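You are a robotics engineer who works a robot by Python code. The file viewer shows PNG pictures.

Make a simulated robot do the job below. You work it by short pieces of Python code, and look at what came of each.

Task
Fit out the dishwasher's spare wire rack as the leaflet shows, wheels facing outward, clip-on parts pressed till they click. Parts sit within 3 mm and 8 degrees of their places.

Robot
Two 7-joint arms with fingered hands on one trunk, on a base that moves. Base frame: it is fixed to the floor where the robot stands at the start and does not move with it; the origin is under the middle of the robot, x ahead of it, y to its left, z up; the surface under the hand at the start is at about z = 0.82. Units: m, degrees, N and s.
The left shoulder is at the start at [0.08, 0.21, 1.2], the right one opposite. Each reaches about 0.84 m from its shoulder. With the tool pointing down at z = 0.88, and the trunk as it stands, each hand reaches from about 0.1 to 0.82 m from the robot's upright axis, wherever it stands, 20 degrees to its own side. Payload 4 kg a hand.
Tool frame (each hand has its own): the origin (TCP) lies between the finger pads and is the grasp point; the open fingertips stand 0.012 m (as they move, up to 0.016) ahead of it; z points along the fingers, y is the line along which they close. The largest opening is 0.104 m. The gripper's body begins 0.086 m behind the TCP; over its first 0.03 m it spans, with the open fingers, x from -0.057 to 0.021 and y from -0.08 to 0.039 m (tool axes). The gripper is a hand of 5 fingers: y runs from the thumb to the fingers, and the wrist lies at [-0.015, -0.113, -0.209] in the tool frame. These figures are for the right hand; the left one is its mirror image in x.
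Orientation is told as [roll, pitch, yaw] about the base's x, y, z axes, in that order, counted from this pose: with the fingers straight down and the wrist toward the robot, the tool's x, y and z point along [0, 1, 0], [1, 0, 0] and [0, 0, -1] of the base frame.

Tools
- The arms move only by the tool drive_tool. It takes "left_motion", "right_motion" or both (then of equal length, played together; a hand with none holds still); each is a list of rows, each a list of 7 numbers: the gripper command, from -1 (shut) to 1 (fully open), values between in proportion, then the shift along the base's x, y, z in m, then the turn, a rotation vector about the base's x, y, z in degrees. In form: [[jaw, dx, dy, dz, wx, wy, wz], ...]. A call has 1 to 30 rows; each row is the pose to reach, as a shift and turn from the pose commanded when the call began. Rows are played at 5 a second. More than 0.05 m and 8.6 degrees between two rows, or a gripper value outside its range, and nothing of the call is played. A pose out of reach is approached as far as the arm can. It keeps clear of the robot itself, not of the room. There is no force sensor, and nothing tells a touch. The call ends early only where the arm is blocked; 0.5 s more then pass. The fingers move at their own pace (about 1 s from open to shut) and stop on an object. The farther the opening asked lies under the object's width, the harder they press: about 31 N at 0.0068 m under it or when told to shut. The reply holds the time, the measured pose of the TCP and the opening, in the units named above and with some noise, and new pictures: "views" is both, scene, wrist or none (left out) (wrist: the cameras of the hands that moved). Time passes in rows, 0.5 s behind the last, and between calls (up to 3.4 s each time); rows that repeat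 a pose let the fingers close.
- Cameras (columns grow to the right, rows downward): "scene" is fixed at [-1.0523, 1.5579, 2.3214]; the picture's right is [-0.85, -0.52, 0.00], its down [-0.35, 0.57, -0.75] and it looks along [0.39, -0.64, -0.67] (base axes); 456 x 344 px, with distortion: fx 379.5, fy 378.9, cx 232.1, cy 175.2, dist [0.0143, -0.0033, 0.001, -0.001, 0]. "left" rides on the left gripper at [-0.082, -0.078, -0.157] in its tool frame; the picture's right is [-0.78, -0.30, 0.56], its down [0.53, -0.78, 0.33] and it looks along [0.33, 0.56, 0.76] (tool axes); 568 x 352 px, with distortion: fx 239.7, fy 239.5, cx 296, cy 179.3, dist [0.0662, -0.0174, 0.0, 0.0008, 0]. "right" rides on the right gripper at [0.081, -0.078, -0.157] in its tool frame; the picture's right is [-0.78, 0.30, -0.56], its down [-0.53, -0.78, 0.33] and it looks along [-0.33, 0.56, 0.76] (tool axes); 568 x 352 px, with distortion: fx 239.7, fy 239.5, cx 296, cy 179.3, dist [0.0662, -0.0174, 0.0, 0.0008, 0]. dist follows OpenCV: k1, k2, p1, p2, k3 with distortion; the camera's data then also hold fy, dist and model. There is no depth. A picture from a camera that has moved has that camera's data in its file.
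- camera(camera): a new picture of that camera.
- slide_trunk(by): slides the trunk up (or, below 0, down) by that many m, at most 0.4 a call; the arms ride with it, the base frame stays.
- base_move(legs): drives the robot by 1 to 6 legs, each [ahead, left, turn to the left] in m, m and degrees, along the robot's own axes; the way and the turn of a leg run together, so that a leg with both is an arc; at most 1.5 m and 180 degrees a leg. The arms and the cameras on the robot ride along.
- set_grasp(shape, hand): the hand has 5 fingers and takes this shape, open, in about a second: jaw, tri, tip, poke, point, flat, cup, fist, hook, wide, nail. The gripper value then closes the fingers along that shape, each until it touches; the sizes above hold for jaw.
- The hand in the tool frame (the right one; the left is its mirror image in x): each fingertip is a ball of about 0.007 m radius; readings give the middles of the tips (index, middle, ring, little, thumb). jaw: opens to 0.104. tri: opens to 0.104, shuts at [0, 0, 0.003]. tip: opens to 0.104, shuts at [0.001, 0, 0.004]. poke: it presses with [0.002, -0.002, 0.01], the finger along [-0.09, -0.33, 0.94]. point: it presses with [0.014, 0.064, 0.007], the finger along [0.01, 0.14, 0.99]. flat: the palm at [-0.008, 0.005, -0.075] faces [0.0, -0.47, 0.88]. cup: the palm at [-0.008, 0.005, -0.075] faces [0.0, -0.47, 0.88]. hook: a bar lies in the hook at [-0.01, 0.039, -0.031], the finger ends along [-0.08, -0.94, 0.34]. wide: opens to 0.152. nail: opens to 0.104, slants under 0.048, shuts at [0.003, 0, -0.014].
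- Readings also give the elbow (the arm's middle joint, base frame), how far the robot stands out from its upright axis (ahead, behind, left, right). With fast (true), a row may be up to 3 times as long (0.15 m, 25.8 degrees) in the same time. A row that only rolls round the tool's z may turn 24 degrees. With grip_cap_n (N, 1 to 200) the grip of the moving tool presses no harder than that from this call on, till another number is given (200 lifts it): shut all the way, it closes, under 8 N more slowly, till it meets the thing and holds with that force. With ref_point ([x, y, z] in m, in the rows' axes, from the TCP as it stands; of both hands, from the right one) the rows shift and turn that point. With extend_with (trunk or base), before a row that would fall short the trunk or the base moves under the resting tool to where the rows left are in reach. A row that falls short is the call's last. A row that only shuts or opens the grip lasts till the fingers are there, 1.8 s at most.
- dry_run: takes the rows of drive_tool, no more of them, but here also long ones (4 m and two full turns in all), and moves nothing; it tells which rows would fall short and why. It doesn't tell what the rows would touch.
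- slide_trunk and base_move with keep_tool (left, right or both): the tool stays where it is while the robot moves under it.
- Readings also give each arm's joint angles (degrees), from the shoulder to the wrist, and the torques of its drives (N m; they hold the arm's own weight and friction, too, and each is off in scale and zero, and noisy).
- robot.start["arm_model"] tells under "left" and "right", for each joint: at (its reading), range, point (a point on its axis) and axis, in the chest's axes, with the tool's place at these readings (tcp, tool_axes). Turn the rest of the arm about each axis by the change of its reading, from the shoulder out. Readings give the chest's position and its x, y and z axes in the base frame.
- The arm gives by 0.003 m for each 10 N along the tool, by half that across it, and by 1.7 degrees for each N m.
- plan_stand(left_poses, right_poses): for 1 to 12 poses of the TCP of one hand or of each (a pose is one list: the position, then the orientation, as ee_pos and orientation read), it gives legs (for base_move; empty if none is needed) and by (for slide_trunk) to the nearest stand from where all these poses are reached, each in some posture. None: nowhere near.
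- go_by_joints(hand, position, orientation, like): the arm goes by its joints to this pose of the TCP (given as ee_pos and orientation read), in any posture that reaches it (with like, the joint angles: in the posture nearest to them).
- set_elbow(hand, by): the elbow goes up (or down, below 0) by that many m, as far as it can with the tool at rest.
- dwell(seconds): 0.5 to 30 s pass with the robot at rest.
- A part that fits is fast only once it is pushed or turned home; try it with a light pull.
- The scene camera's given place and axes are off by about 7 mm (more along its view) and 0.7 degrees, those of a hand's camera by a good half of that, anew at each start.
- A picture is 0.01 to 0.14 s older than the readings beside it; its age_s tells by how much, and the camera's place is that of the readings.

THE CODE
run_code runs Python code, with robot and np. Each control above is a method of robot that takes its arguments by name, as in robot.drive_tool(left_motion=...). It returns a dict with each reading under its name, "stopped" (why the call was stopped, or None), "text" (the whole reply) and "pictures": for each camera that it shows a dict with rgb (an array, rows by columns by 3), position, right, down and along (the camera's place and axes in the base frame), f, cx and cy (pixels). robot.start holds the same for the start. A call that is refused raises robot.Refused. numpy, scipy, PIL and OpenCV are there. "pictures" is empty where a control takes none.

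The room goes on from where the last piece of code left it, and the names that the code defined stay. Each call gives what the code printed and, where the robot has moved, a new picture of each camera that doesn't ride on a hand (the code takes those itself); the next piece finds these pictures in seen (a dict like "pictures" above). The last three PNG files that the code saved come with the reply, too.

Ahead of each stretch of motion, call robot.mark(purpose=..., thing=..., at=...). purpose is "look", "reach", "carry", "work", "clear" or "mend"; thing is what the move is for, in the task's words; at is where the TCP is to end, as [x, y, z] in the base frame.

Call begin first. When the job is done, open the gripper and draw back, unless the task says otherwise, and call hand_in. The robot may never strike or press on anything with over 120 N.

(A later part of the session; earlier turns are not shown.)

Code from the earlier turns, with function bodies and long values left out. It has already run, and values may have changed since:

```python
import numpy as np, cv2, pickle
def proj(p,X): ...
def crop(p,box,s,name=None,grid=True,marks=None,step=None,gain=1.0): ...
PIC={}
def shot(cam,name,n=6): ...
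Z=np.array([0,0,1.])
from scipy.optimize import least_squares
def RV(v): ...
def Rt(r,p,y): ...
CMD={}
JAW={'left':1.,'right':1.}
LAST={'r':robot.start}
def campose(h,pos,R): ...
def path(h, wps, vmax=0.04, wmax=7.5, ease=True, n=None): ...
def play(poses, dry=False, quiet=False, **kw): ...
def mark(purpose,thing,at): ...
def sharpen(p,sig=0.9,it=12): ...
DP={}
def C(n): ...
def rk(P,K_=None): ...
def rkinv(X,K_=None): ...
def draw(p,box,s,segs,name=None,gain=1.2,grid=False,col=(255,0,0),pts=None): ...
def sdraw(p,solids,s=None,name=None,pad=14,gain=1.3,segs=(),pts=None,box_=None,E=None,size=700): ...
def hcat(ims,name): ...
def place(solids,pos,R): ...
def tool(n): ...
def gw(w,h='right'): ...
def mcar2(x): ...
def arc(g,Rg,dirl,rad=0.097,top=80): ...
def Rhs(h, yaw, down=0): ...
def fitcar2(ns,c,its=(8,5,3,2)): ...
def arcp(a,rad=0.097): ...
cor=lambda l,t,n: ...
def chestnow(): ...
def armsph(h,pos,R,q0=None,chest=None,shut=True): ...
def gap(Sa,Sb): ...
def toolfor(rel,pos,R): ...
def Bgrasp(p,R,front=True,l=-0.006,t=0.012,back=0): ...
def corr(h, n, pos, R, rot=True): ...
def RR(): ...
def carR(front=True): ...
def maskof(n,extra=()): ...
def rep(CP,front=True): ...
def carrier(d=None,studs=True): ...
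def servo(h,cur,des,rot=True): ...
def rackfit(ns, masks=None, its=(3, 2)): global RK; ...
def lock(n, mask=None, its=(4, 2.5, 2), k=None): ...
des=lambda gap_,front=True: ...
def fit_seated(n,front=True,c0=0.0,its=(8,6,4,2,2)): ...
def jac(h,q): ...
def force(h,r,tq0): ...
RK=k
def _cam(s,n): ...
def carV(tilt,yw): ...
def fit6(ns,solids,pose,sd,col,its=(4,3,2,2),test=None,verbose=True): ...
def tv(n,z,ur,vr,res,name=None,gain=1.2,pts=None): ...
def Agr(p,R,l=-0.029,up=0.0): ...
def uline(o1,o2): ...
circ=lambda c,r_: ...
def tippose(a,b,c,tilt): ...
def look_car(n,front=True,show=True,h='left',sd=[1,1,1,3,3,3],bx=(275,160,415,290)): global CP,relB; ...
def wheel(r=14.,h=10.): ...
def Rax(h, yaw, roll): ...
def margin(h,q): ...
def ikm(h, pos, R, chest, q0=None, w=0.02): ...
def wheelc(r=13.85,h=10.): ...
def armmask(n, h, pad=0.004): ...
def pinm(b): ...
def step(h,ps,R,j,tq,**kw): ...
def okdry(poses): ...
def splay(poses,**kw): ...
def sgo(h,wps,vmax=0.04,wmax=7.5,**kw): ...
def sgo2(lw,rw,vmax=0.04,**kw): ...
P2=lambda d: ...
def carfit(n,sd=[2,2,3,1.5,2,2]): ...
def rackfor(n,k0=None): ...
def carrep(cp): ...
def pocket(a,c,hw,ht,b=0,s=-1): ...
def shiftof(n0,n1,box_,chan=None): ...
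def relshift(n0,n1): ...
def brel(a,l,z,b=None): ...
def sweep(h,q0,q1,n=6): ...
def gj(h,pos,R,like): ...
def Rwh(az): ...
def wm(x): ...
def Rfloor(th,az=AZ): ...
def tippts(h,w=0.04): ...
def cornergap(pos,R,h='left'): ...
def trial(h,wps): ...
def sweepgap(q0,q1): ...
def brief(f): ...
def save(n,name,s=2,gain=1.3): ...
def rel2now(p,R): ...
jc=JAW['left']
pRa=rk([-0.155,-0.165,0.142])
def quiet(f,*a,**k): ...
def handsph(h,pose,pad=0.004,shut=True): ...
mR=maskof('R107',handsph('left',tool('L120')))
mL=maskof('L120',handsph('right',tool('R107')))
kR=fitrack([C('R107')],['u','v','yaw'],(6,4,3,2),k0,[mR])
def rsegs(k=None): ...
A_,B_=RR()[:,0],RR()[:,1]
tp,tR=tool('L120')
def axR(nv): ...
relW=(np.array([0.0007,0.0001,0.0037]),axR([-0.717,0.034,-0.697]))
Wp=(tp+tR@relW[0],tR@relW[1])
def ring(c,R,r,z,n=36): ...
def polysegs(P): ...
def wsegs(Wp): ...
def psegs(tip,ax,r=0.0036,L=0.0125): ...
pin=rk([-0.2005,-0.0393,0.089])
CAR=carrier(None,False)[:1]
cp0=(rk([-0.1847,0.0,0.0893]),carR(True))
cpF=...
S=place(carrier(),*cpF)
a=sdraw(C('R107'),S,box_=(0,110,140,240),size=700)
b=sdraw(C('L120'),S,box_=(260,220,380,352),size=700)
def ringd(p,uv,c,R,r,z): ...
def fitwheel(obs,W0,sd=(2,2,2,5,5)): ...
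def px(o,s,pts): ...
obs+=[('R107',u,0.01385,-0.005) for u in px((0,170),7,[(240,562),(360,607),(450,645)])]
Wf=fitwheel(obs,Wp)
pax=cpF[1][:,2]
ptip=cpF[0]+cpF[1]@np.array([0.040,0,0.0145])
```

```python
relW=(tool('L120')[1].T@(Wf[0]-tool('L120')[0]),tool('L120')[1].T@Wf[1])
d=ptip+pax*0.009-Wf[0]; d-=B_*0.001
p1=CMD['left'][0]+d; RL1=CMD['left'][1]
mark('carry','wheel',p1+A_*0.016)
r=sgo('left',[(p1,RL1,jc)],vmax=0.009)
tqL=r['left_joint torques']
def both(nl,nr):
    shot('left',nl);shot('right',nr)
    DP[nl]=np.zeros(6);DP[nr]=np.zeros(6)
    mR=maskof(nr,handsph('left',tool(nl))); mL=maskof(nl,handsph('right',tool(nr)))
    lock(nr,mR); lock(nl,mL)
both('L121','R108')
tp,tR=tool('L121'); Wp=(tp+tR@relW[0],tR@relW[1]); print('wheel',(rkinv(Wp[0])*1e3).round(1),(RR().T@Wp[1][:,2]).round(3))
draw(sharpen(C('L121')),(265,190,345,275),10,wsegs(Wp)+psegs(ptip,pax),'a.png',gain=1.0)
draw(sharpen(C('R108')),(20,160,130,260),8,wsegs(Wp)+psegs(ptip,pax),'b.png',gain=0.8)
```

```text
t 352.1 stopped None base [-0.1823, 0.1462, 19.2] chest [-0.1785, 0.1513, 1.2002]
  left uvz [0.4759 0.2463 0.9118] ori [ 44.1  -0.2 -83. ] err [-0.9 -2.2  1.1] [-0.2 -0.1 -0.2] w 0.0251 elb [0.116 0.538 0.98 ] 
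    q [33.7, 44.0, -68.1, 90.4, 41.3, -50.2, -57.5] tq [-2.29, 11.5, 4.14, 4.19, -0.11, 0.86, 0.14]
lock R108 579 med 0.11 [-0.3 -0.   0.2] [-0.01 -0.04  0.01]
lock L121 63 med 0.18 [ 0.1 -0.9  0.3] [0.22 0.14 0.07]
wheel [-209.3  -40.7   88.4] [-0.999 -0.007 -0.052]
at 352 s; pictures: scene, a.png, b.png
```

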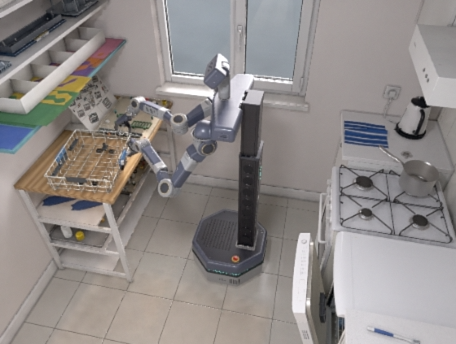

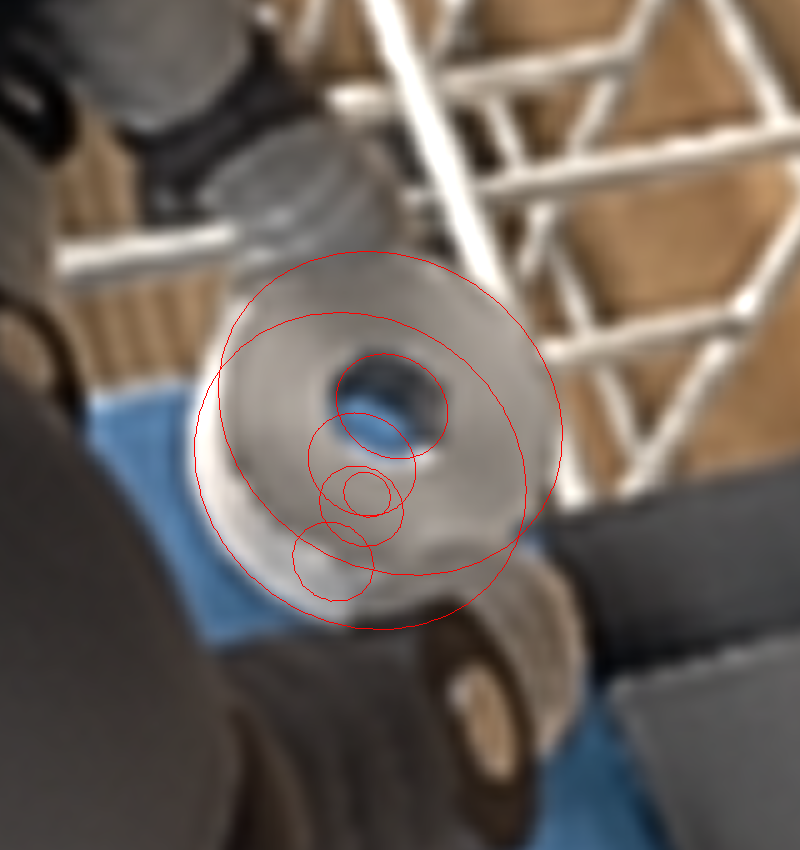

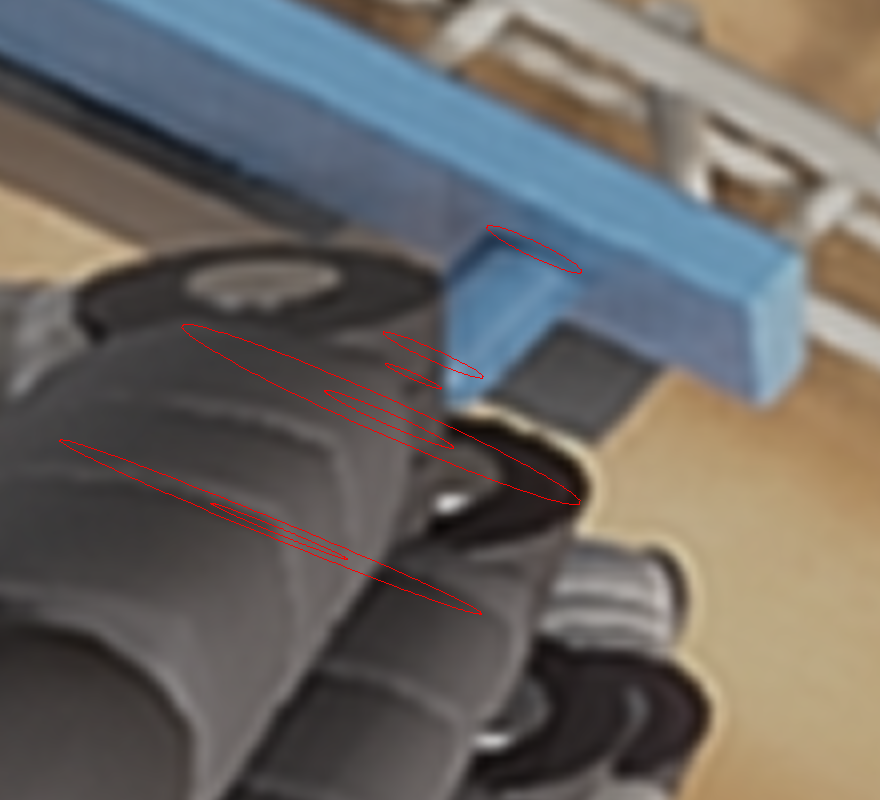

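```python
def notgrey(p,uv): return True
cp2=fit6(['L121','R107'],CAR,cpF,[1,1,1,1,1,1],'blue',its=(3,2,2),verbose=True)
ptip2=cp2[0]+cp2[1]@np.array([0.040,0,0.0145]); print((rkinv(ptip2)*1e3).round(1),(RR().T@cp2[1][:,2]).round(3))
S=place(carrier(),*cp2)
hcat([sdraw(sharpen(C('L121')),S,box_=(250,200,390,352),size=900,gain=1.0)],'a.png')
```

```text
n [87, 162] med 0.2 x [ 0.05  0.12  0.06 -0.02  0.33 -1.81] sd [0.15 0.09 0.06 0.11 0.12 0.25]
[-200.4  -39.6   86.7] [-0.998 -0.027 -0.053]
at 352 s; pictures: a.png
```

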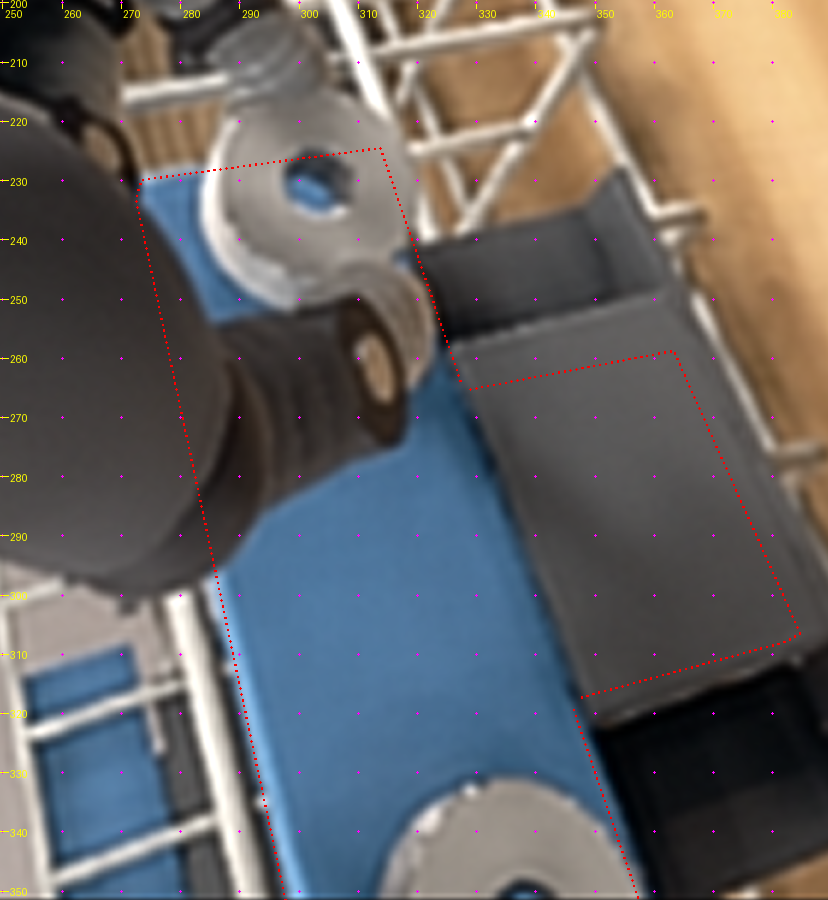

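```python
p1=CMD['left'][0].copy(); ax=-pax
pa=p1+B_*0.001-Z*0.0015+ax*0.001
mark('work','wheel',pa+ax*0.015)
r=step('left',[pa,pa+ax*0.003,pa+ax*0.006,pa+ax*0.009],RL1,jc,tqL)
F=force('left',r,tqL)
if np.linalg.norm(F)<5:
    r=step('left',[pa+ax*0.012,pa+ax*0.015],RL1,jc,tqL)
both('L122','R109')
tp,tR=tool('L122'); Wp=(tp+tR@relW[0],tR@relW[1]); print('wheel',(rkinv(Wp[0])*1e3).round(1),(RR().T@Wp[1][:,2]).round(3))
draw(sharpen(C('L122')),(265,190,345,275),10,wsegs(Wp)+psegs(ptip,pax),'a.png',gain=1.0)
draw(sharpen(C('R109')),(20,150,140,260),7,wsegs(Wp)+psegs(ptip,pax),'b.png',gain=0.8)
```

```text
cmd [-203.9  -36.7   89.3] act [-203.4  -38.2   90.1] F [-1.3  0.1  0.5] w 0.0251 0.0251 None
cmd [-197.9  -36.5   89.6] act [-198.6  -38.5   90.8] F [-0.3 -1.9 -0.4] w 0.0251 0.0251 None
lock R109 568 med 0.1 [-0.3 -0.1  0.1] [ 0.   -0.04  0.02]
lock L122 80 med 0.11 [ 0.5 -0.4 -0.3] [ 0.01 -0.01  0.12]
wheel [-194.4  -39.1   87.8] [-0.999 -0.007 -0.053]
at 354 s; pictures: scene, a.png, b.png
```

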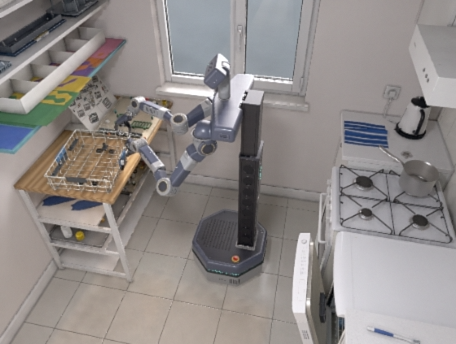

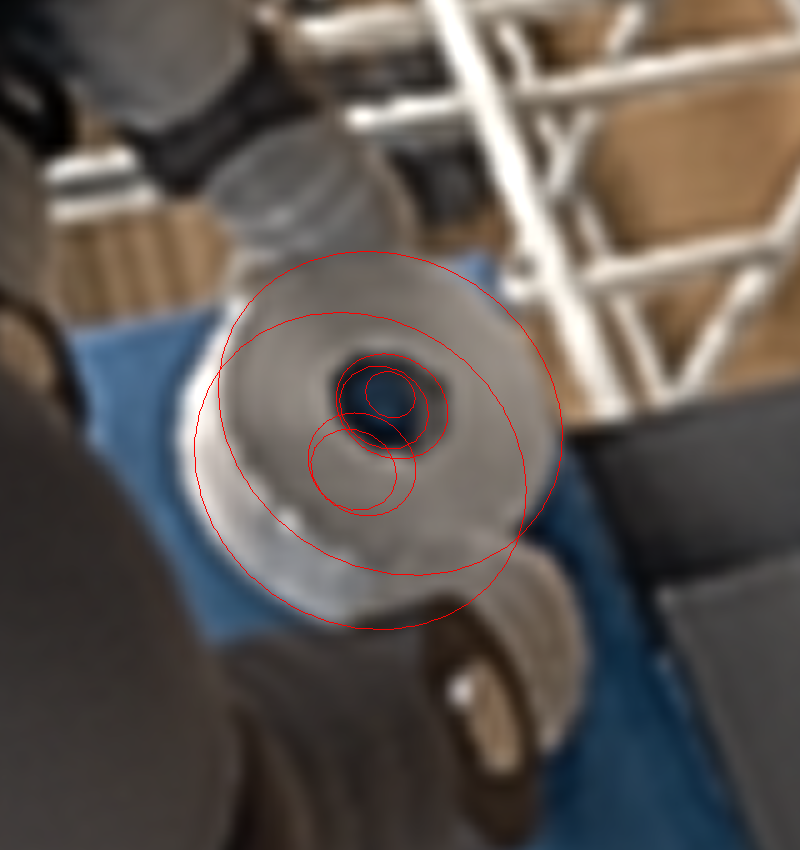

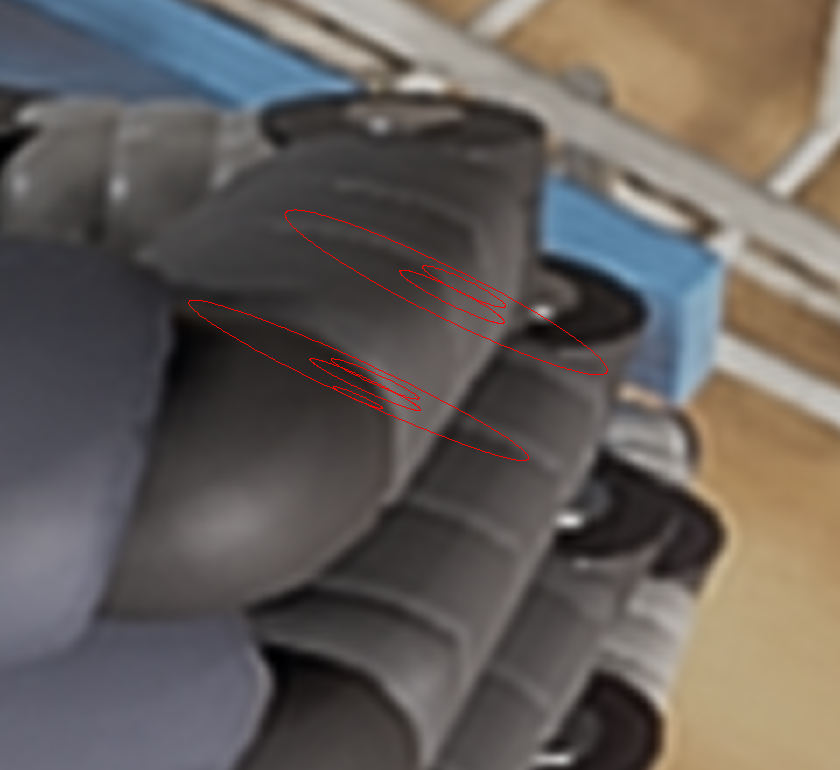

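```python
r=step('left',[pa+ax*0.0175,pa+ax*0.020],RL1,jc,tqL)
both('L123','R110')
tp,tR=tool('L123'); Wp=(tp+tR@relW[0],tR@relW[1]); print('wheel',(rkinv(Wp[0])*1e3).round(1),(RR().T@Wp[1][:,2]).round(3))
cp3=fit6(['L123','R110'],CAR,cpF,[2,1,2,3,2,1],'blue',its=(5,3,2,2),verbose=True); carrep(cp3)
hcat([sdraw(sharpen(C('L123')),place(carrier(),*cp3),box_=(255,190,375,352),size=800,gain=1.0),sdraw(C('R110'),place(carrier(),*cp3),box_=(0,110,140,250),size=800,gain=0.8)],'a.png')
```

```text
cmd [-193.   -36.4   89.9] act [-195.8  -37.2   90.8] F [-5.5  0.3  2.1] w 0.0253 0.0253 None
lock R110 566 med 0.11 [ 0.8 -1.3 -0.2] [ 0.03 -0.08 -0.04]
lock L123 87 med 0.14 [ 0.6 -1.4  0.7] [0.09 0.07 0.05]
wheel [-191.6  -38.7   88.8] [-0.999 -0.007 -0.053]
n [122, 9] med 0.31 x [ 1.31  2.35  4.93 -9.04  8.13 -1.02] sd [0.15 0.14 0.38 1.1  0.54 0.21]
top [-190.    -1.1  110.6] tongue end [-197.8    0.6   37.8] rot [1.9 6.  9.5]
at 355 s; pictures: scene, a.png
```

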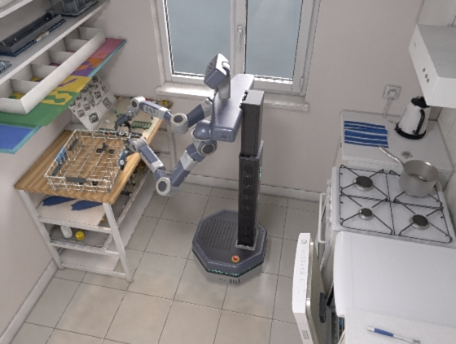

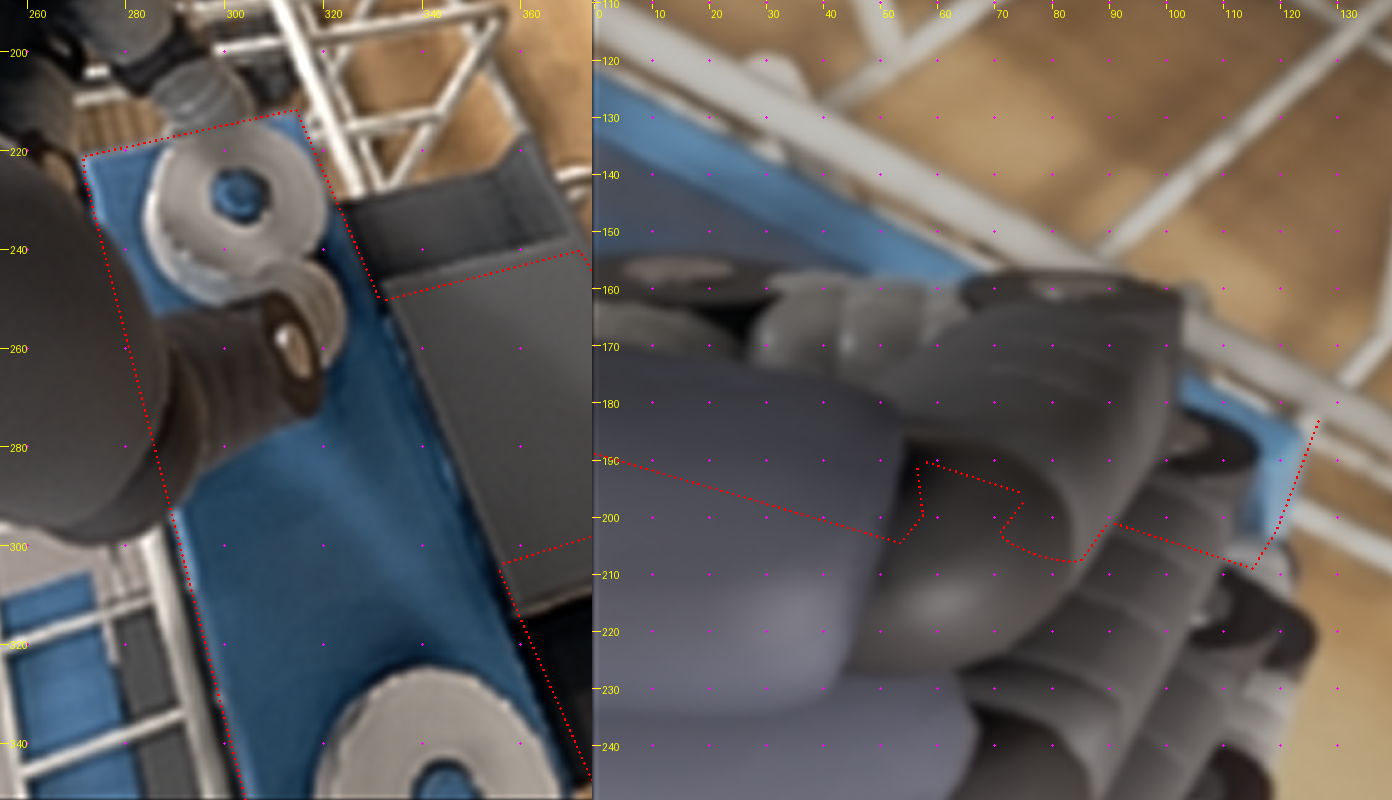

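```python
pLin=CMD['left'][0].copy()
RS=Rt(0,0,RK['yaw']); pS=rk([-0.188,-0.040,0.1007])
q,e,P,SR=armsph('right',pS,RS,shut=False); print(q.round(0),e)
for a,b,c in [(-0.26,0.03,0.10),(-0.27,0.05,0.095),(-0.28,0.02,0.09),(-0.29,0.04,0.085),(-0.30,0.0,0.08)]:
    p=rk([a,b,c]); ql,e,P,SL=armsph('left',p,RL1,shut=False)
    cam=dict(PIC['L123']); cam.update(campose('left',p,RL1))
    print((a,b,c),ql.round(0),gap(SL,SR),np.round(proj(cam,ptip)))
```

```text
[-58.  74.  78.  61. -64. -55.  -9.] 0.0016082971471091058
(-0.26, 0.03, 0.1) [ 54.  38. -74. 104.  46. -56. -66.] (np.float64(-0.006), 10, 19) [280. 194.]
(-0.27, 0.05, 0.095) [ 59.  34. -75. 106.  48. -58. -72.] (np.float64(0.009), 15, 18) [271. 186.]
(-0.28, 0.02, 0.09) [ 56.  35. -79. 107.  42. -55. -64.] (np.float64(-0.005), 13, 19) [272. 211.]
(-0.29, 0.04, 0.085) [ 62.  28. -77. 109.  43. -59. -73.] (np.float64(0.008), 16, 19) [263. 203.]
(-0.3, 0.0, 0.08) [ 57.  31. -83. 109.  36. -55. -61.] (np.float64(0.01), 16, 19) [266. 236.]
at 355 s; pictures: none, as the robot has not moved
```

```python
jo=gw(0.042,'left')
pLw=rk([-0.265,0.095,0.098])
mark('clear','wheel',pLw)
r=play({'left':[(pLin-ax*0.001,RL1,jo),(pLin-ax*0.002,RL1,jo),(pLin-ax*0.003,RL1,jo),(pLin-ax*0.012,RL1,jo),(pLin-ax*0.030,RL1,jo)]},quiet=True)
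print(r['stopped'],r['left_grip_width'])
shot('left','L124')
pS0=pS+Z*0.040
mark('reach','wheel',pS)
lw=[(pLin-ax*0.05+B_*0.03,RL1,jo),(pLw,RL1,jo)]
pl=path('left',lw,0.03); pr=path('right',[(pS0,RS,gw(0.044))],0.025)
pr=[(CMD['right'][0],CMD['right'][1],JAW['right'])]*2+pr
r=splay({'left':pl,'right':pr})
both('L125','R111')
save('R111','a.png',gain=1.0); crop(sharpen(C('L124')),(250,180,370,330),6,'b.png',grid=False,gain=1.1); save('L125','c.png',gain=1.0)
```

```text
None 0.0422
t 359.2 stopped None base [-0.1823, 0.1462, 19.2] chest [-0.1799, 0.1533, 1.2018]
  left uvz [0.4094 0.372  0.9183] ori [ 44.2  -0.1 -83. ] err [-0.4 -2.1 -0.1] [-0.1 -0.2 -0.2] w 0.0422 elb [0.01  0.584 0.962] 
    q [67.8, 37.3, -77.1, 106.1, 56.3, -58.0, -78.1] tq [-1.85, 8.53, 3.59, 3.85, 0.28, 0.82, 0.11]
  right uvz [0.5026 0.247  0.9604] ori [-0.1  0.   7.1] err [-0.3 -2.5 -0.7] [-0.1 -0.   0.1] w 0.042 elb [0.094 0.25  1.129] 
    q [-58.6, 77.1, 75.6, 63.4, -65.3, -60.1, -11.0] tq [0.88, 16.94, -7.16, 1.0, 0.02, 0.47, 0.2]
lock R111 648 med 0.12 [-0.1 -1.2 -0.2] [0.11 0.02 0.01]
lock L125 105 med 0.22 [ 1.3 -0.   1.1] [0.11 0.07 0.04]
at 359 s; pictures: scene, a.png, b.png, c.png
```

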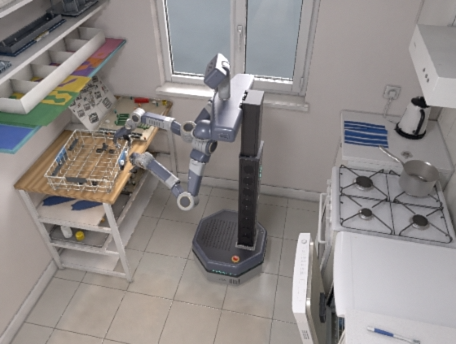

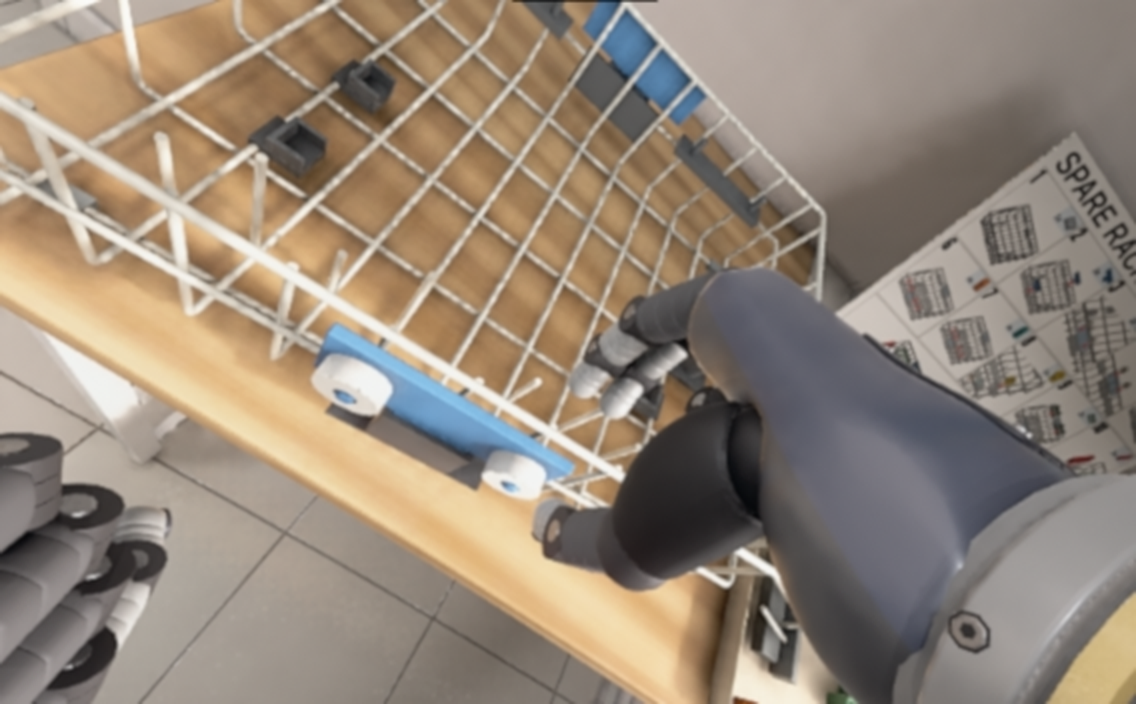

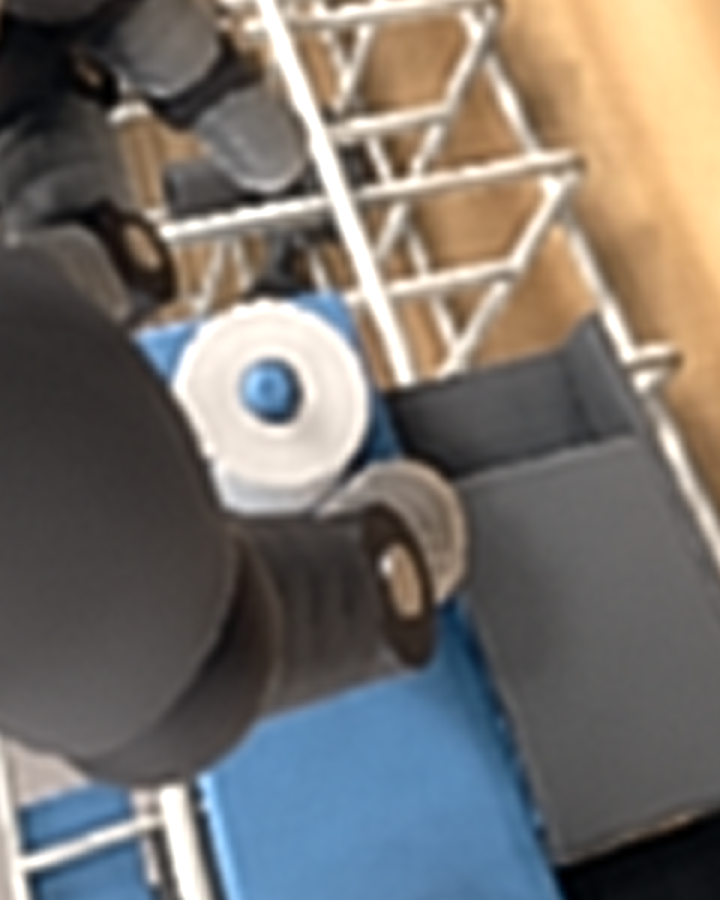

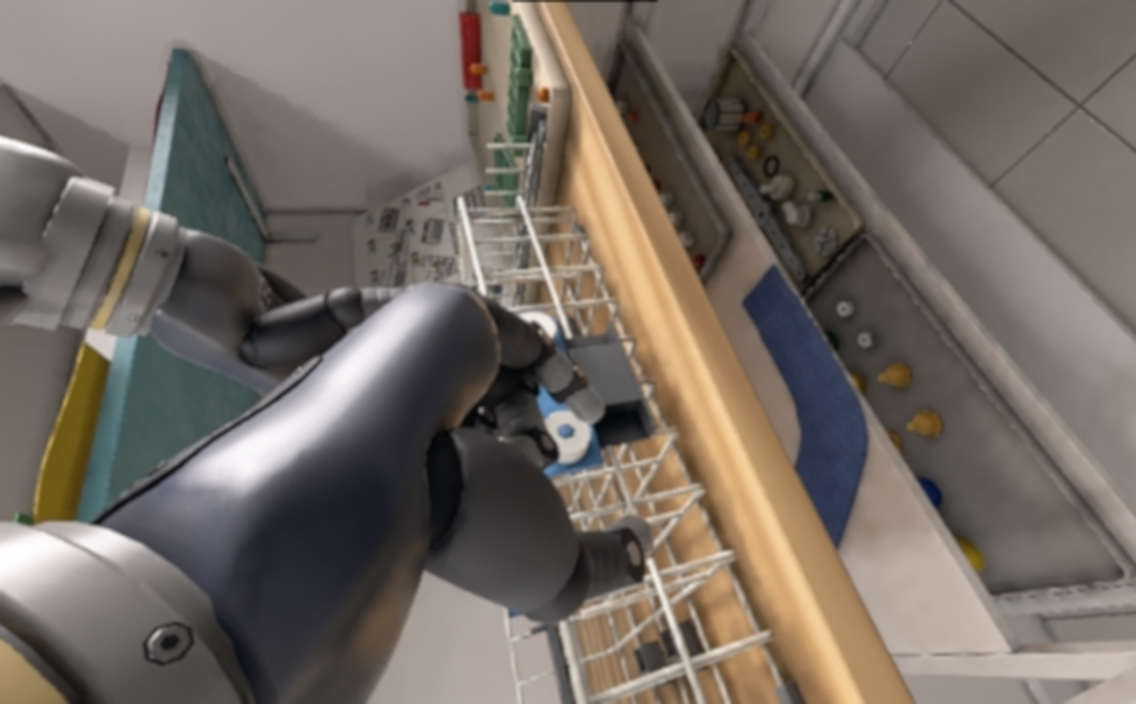

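```python
cp4=fit6(['R111'],CAR,cpF,[1,0.3,2,3,2,0.5],'blue',its=(4,3,2,2),verbose=True); carrep(cp4)
def wheelon(cp,x,off=0.008): return (cp[0]+cp[1]@np.array([x,0,off]),cp[1])
sg=wsegs(wheelon(cp4,0.04))+wsegs(wheelon(cp4,-0.04))
a=crop(sharpen(C('R111')),(145,150,305,265),7,'a.png',grid=False,gain=0.9)
draw(sharpen(C('R111')),(145,150,305,265),7,sg,'b.png',gain=0.9)
print('right',(rkinv(tool('R111')[0])*1e3).round(1),(rkinv(CMD['right'][0])*1e3).round(1))
print(LAST['r']['right_fingertips'])
```

```text
n [152] med 0.11 x [ 0.11 -0.04 -2.16 -3.27 -0.61 -0.14] sd [0.13 0.28 0.11 0.2  0.18 0.4 ]
top [-184.8    0.3  108.7] tongue end [-185.2    1.9   35.5] rot [1.3 0.3 0.7]
right [-188.  -42.  140.] [-188.   -40.   140.7]
[[0.0094, 0.0295, 0.0043], [-0.0084, 0.0291, 0.0037], [-0.0245, -0.0071, -0.0552], [-0.0362, -0.0093, -0.062], [-0.0007, -0.029, 0.0024]]
at 359 s; pictures: a.png, b.png
```

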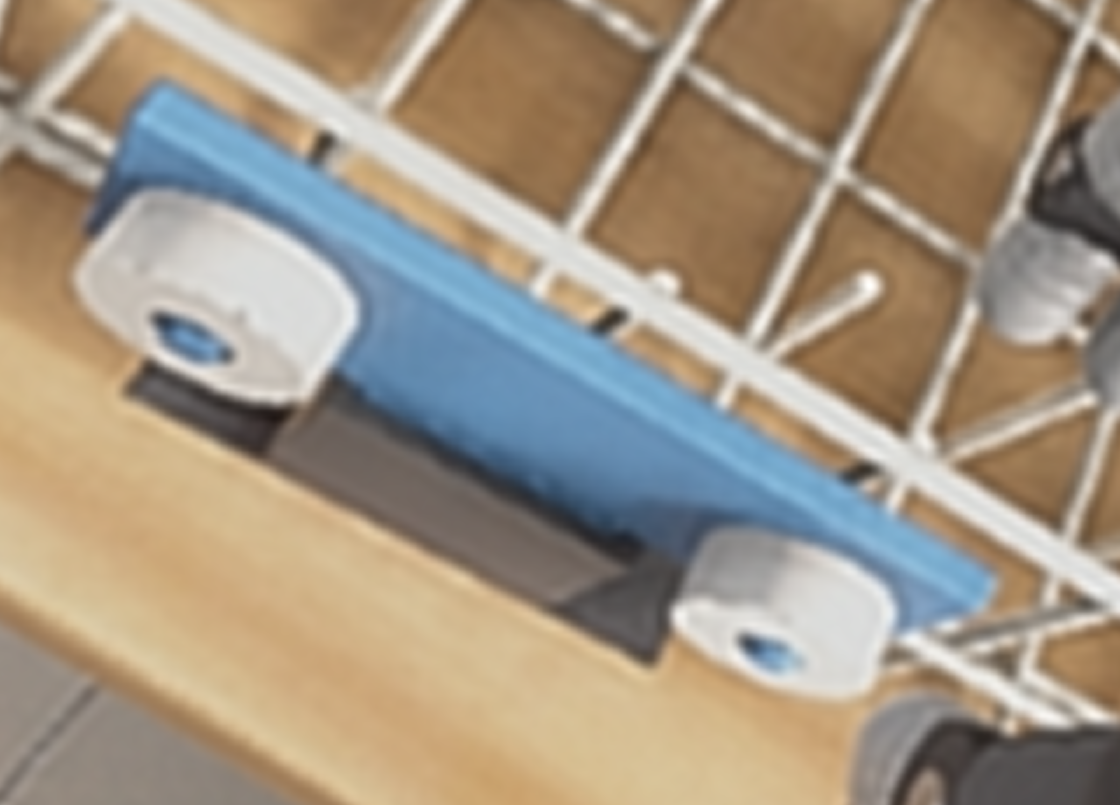

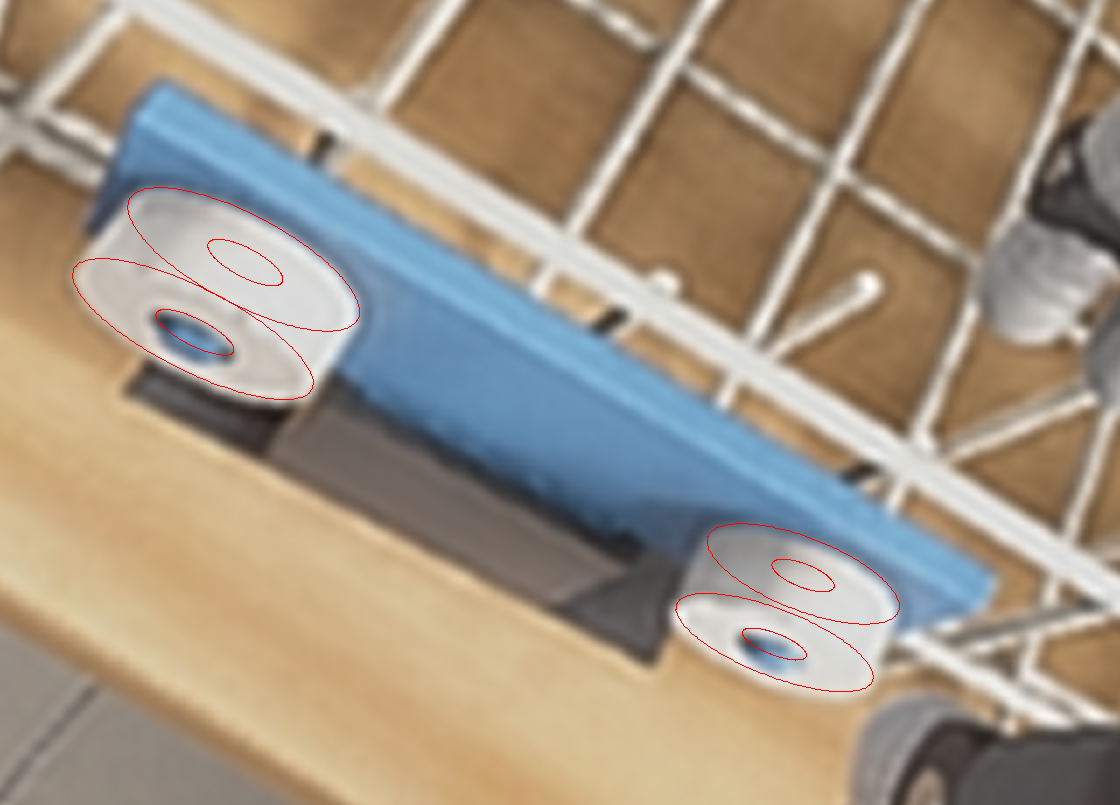

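```python
pS=rk([-0.188,-0.038,0.1012])
mark('work','wheel',pS)
tqR=LAST['r']['right_joint torques']
j44=gw(0.044)
r=splay({'right':path('right',[(pS,RS,gw(0.034))],0.015)},quiet=True)
print(force('right',r,tqR),r['right_grip_width'],r['stopped'])
tqR=r['right_joint torques']
shot('right','R112')
r=step('right',[pS]*3,RS,-1,tqR,grip_cap_n=10)
print(r['right_fingertips'])
both('L126','R113')
a=crop(sharpen(C('R112')),(215,170,375,300),6,'a.png',grid=False,gain=0.9)
a=crop(sharpen(C('R113')),(215,170,375,300),6,'b.png',grid=False,gain=0.9)
print('right',(rkinv(tool('R113')[0])*1e3).round(1))
```

```text
[-0.5  0.2  1. ] 0.0341 None
cmd [-188.   -38.   101.2] act [-186.3  -39.3  102.2] F [ 2.6  0.2 -0.4] w 0.0107 0.0422 None
[[0.0089, 0.0117, 0.0056], [-0.0077, 0.0124, 0.0041], [-0.0251, -0.0069, -0.06], [-0.0362, -0.0084, -0.0663], [0.0001, -0.0163, 0.0029]]
lock R113 582 med 0.12 [-0.3 -0.7 -1.9] [ 0.14 -0.04  0.07]
lock L126 109 med 0.2 [ 1.5 -0.4  1. ] [0.13 0.06 0.03]
right [-186.6  -40.   100.3]
at 362 s; pictures: scene, a.png, b.png
```

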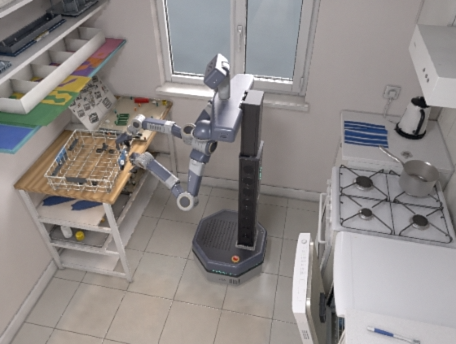

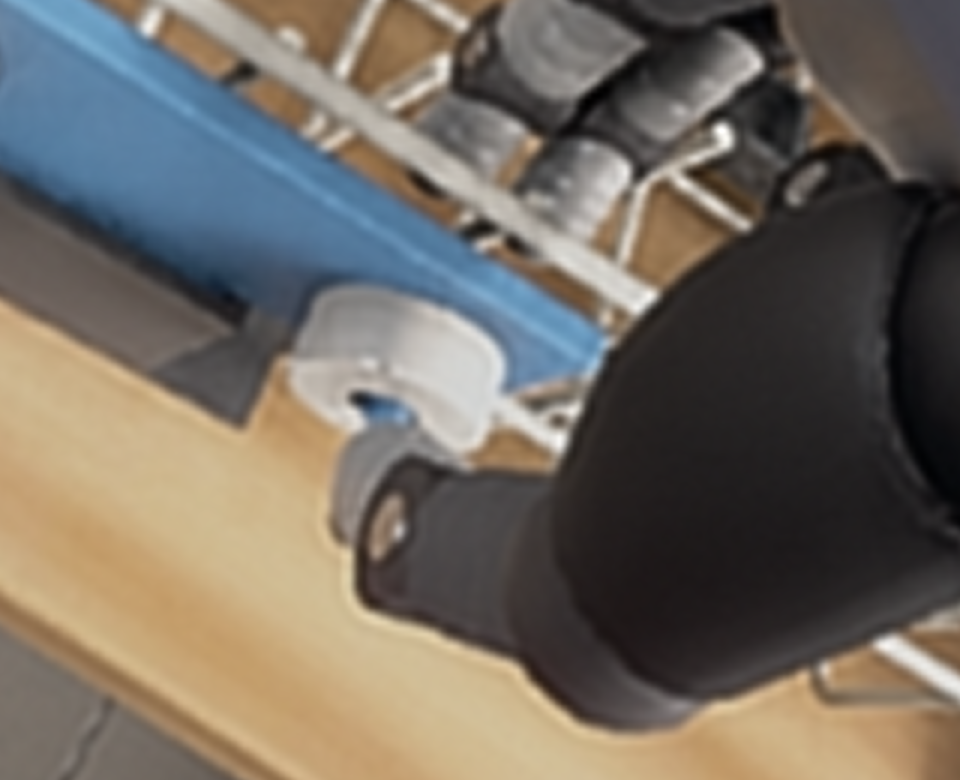

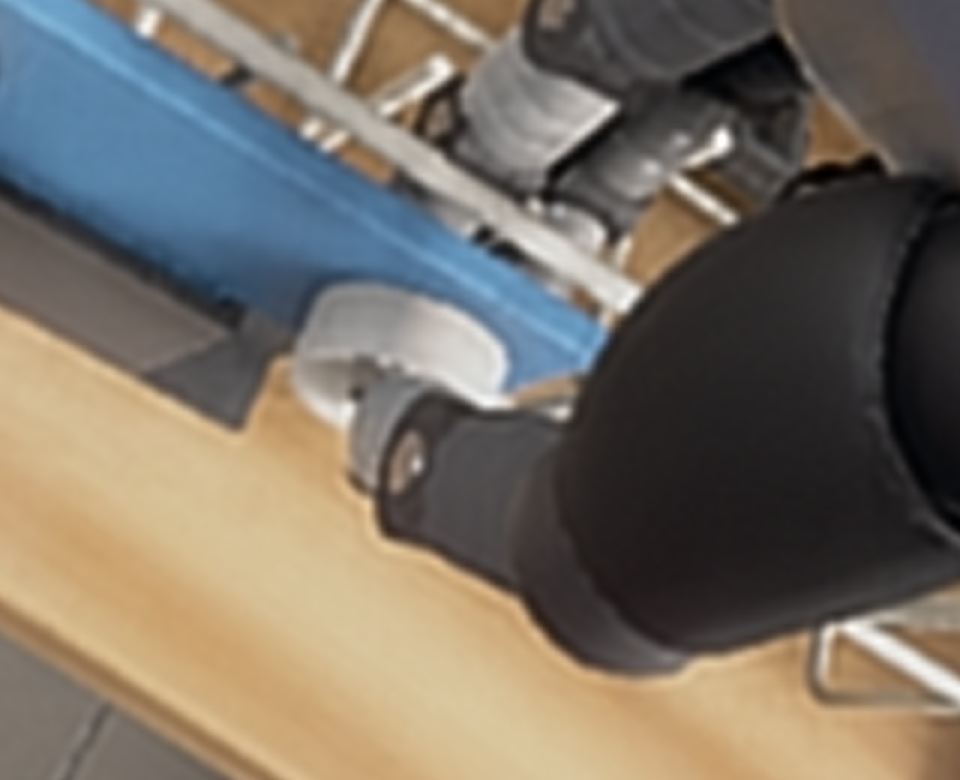

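```python
r=step('right',[pS]*2,RS,-1,tqR,grip_cap_n=20); print(r['right_fingertips'])
shot('right','R114')
r=step('right',[pS]*2,RS,-1,tqR,grip_cap_n=31); print(r['right_fingertips'])
both('L127','R115')
a=crop(sharpen(C('R114')),(215,170,375,300),6,'a.png',grid=False,gain=0.9)
a=crop(sharpen(C('R115')),(215,170,375,300),6,'b.png',grid=False,gain=0.9)
crop(sharpen(C('L127')),(230,120,330,250),7,'c.png',grid=False,gain=1.1)
```

```text
cmd [-188.   -38.   101.2] act [-187.   -40.   101.2] F [ 2.7 -0.4 -0.6] w 0.0093 0.0422 None
[[0.0115, 0.0104, 0.0049], [-0.009, 0.0109, 0.0032], [-0.0252, -0.0057, -0.0657], [-0.0362, -0.0064, -0.0704], [-0.0001, -0.0147, 0.0027]]
cmd [-188.   -38.   101.2] act [-188.   -37.5  101.9] F [ 2.2  0.6 -0.3] w 0.0087 0.0422 None
[[0.0074, 0.0112, 0.0048], [-0.0129, 0.0109, 0.0033], [-0.025, -0.0048, -0.0652], [-0.0362, -0.0064, -0.0704], [0.0005, -0.0133, 0.0027]]
lock R115 576 med 0.12 [ 1.3 -1.1 -1.7] [ 0.19 -0.02  0.01]
lock L127 106 med 0.19 [ 1.3 -0.3  1.2] [0.13 0.09 0.06]
at 364 s; pictures: scene, a.png, b.png, c.png
```

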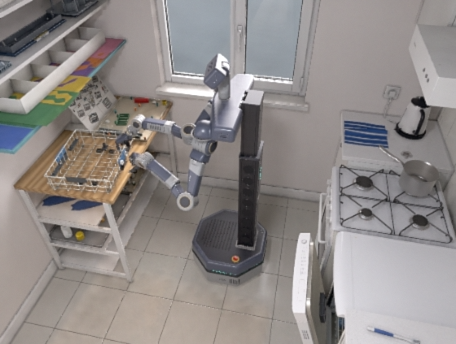

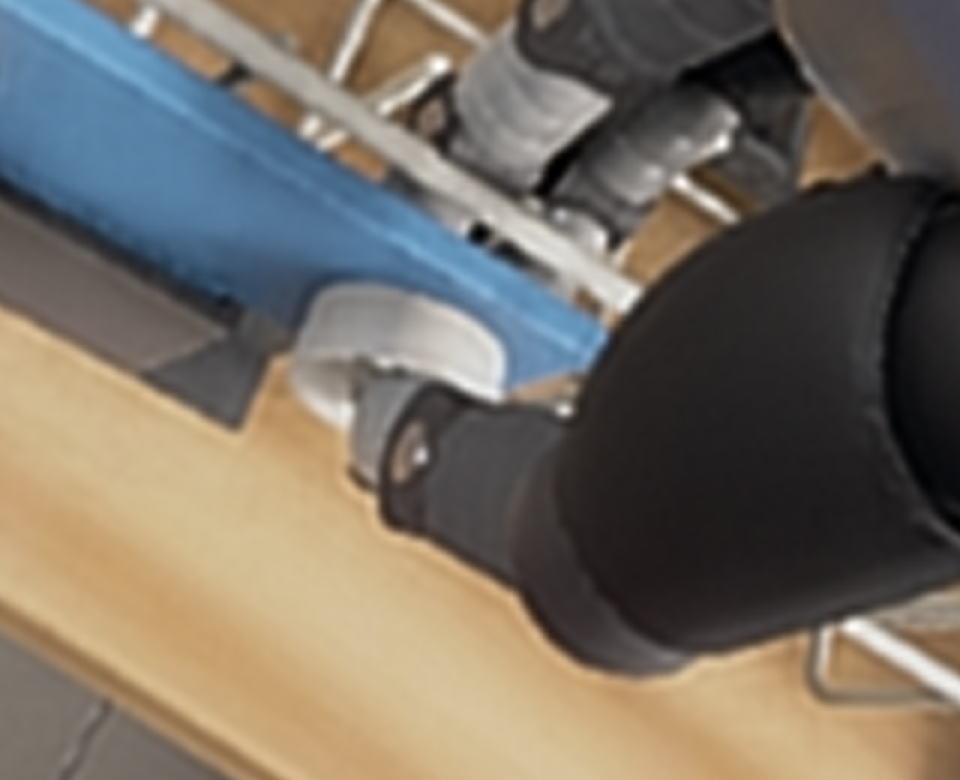

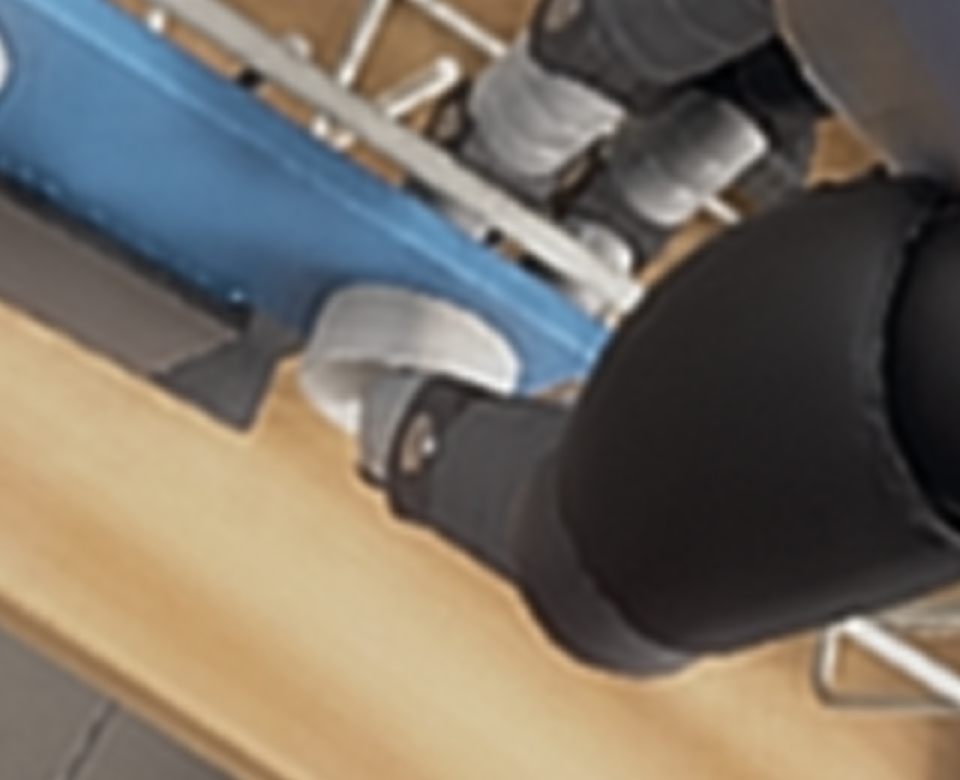

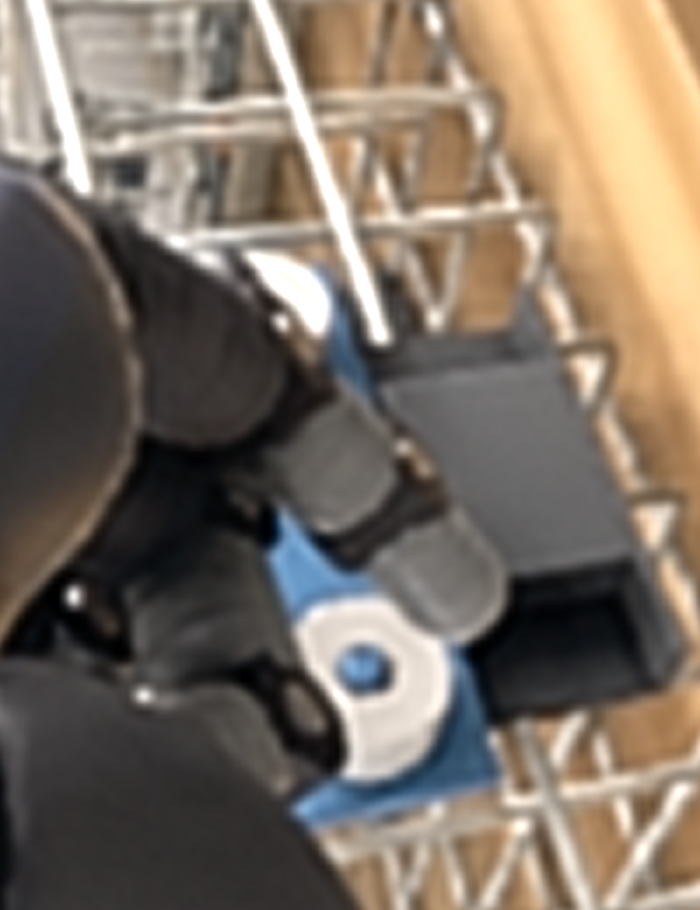

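```python
mark('clear','wheel',pRa)
j40=gw(0.040)
pr=[(pS,RS,j40)]*2+path('right',[(pS+Z*0.035,RS,j40),(pRa+Z*0.005,RS,j40)],0.03)
pT=rk([-0.1983,-0.0375,0.091])
pl=[(CMD['left'][0],RL1,jo)]*5+path('left',[(pT-A_*0.045+B_*0.02,RL1,jo),(pT-A_*0.025,RL1,jo)],0.03)
r=splay({'left':pl,'right':pr},quiet=True); print(r['stopped'])
shot('left','L128')
mark('work','wheel',pT)
r=splay({'left':path('left',[(pT,RL1,jo)],0.012)},quiet=True); tqL=r['left_joint torques']
r=step('left',[pT]*3,RL1,jc,tqL,grip_cap_n=3)
both('L129','R116')
print(rkinv(tool('L129')[0])*1e3)
crop(sharpen(C('L128')),(255,190,355,300),7,'a.png',grid=False,gain=1.0)
crop(sharpen(C('L129')),(255,190,355,300),7,'b.png',grid=False,gain=1.0)
```

```text
None
cmd [-198.3  -37.5   91. ] act [-199.8  -40.1   91.3] F [-0.2 -0.3 -0.3] w 0.0236 0.0236 None
lock R116 583 med 0.11 [ 0.2 -0.3  0.2] [-0.01  0.    0.11]
lock L129 73 med 0.14 [ 0.7 -0.4  0.4] [ 0.09 -0.06  0.01]
[-199.15543735  -40.52305816   91.77163021]
at 370 s; pictures: scene, a.png, b.png
```

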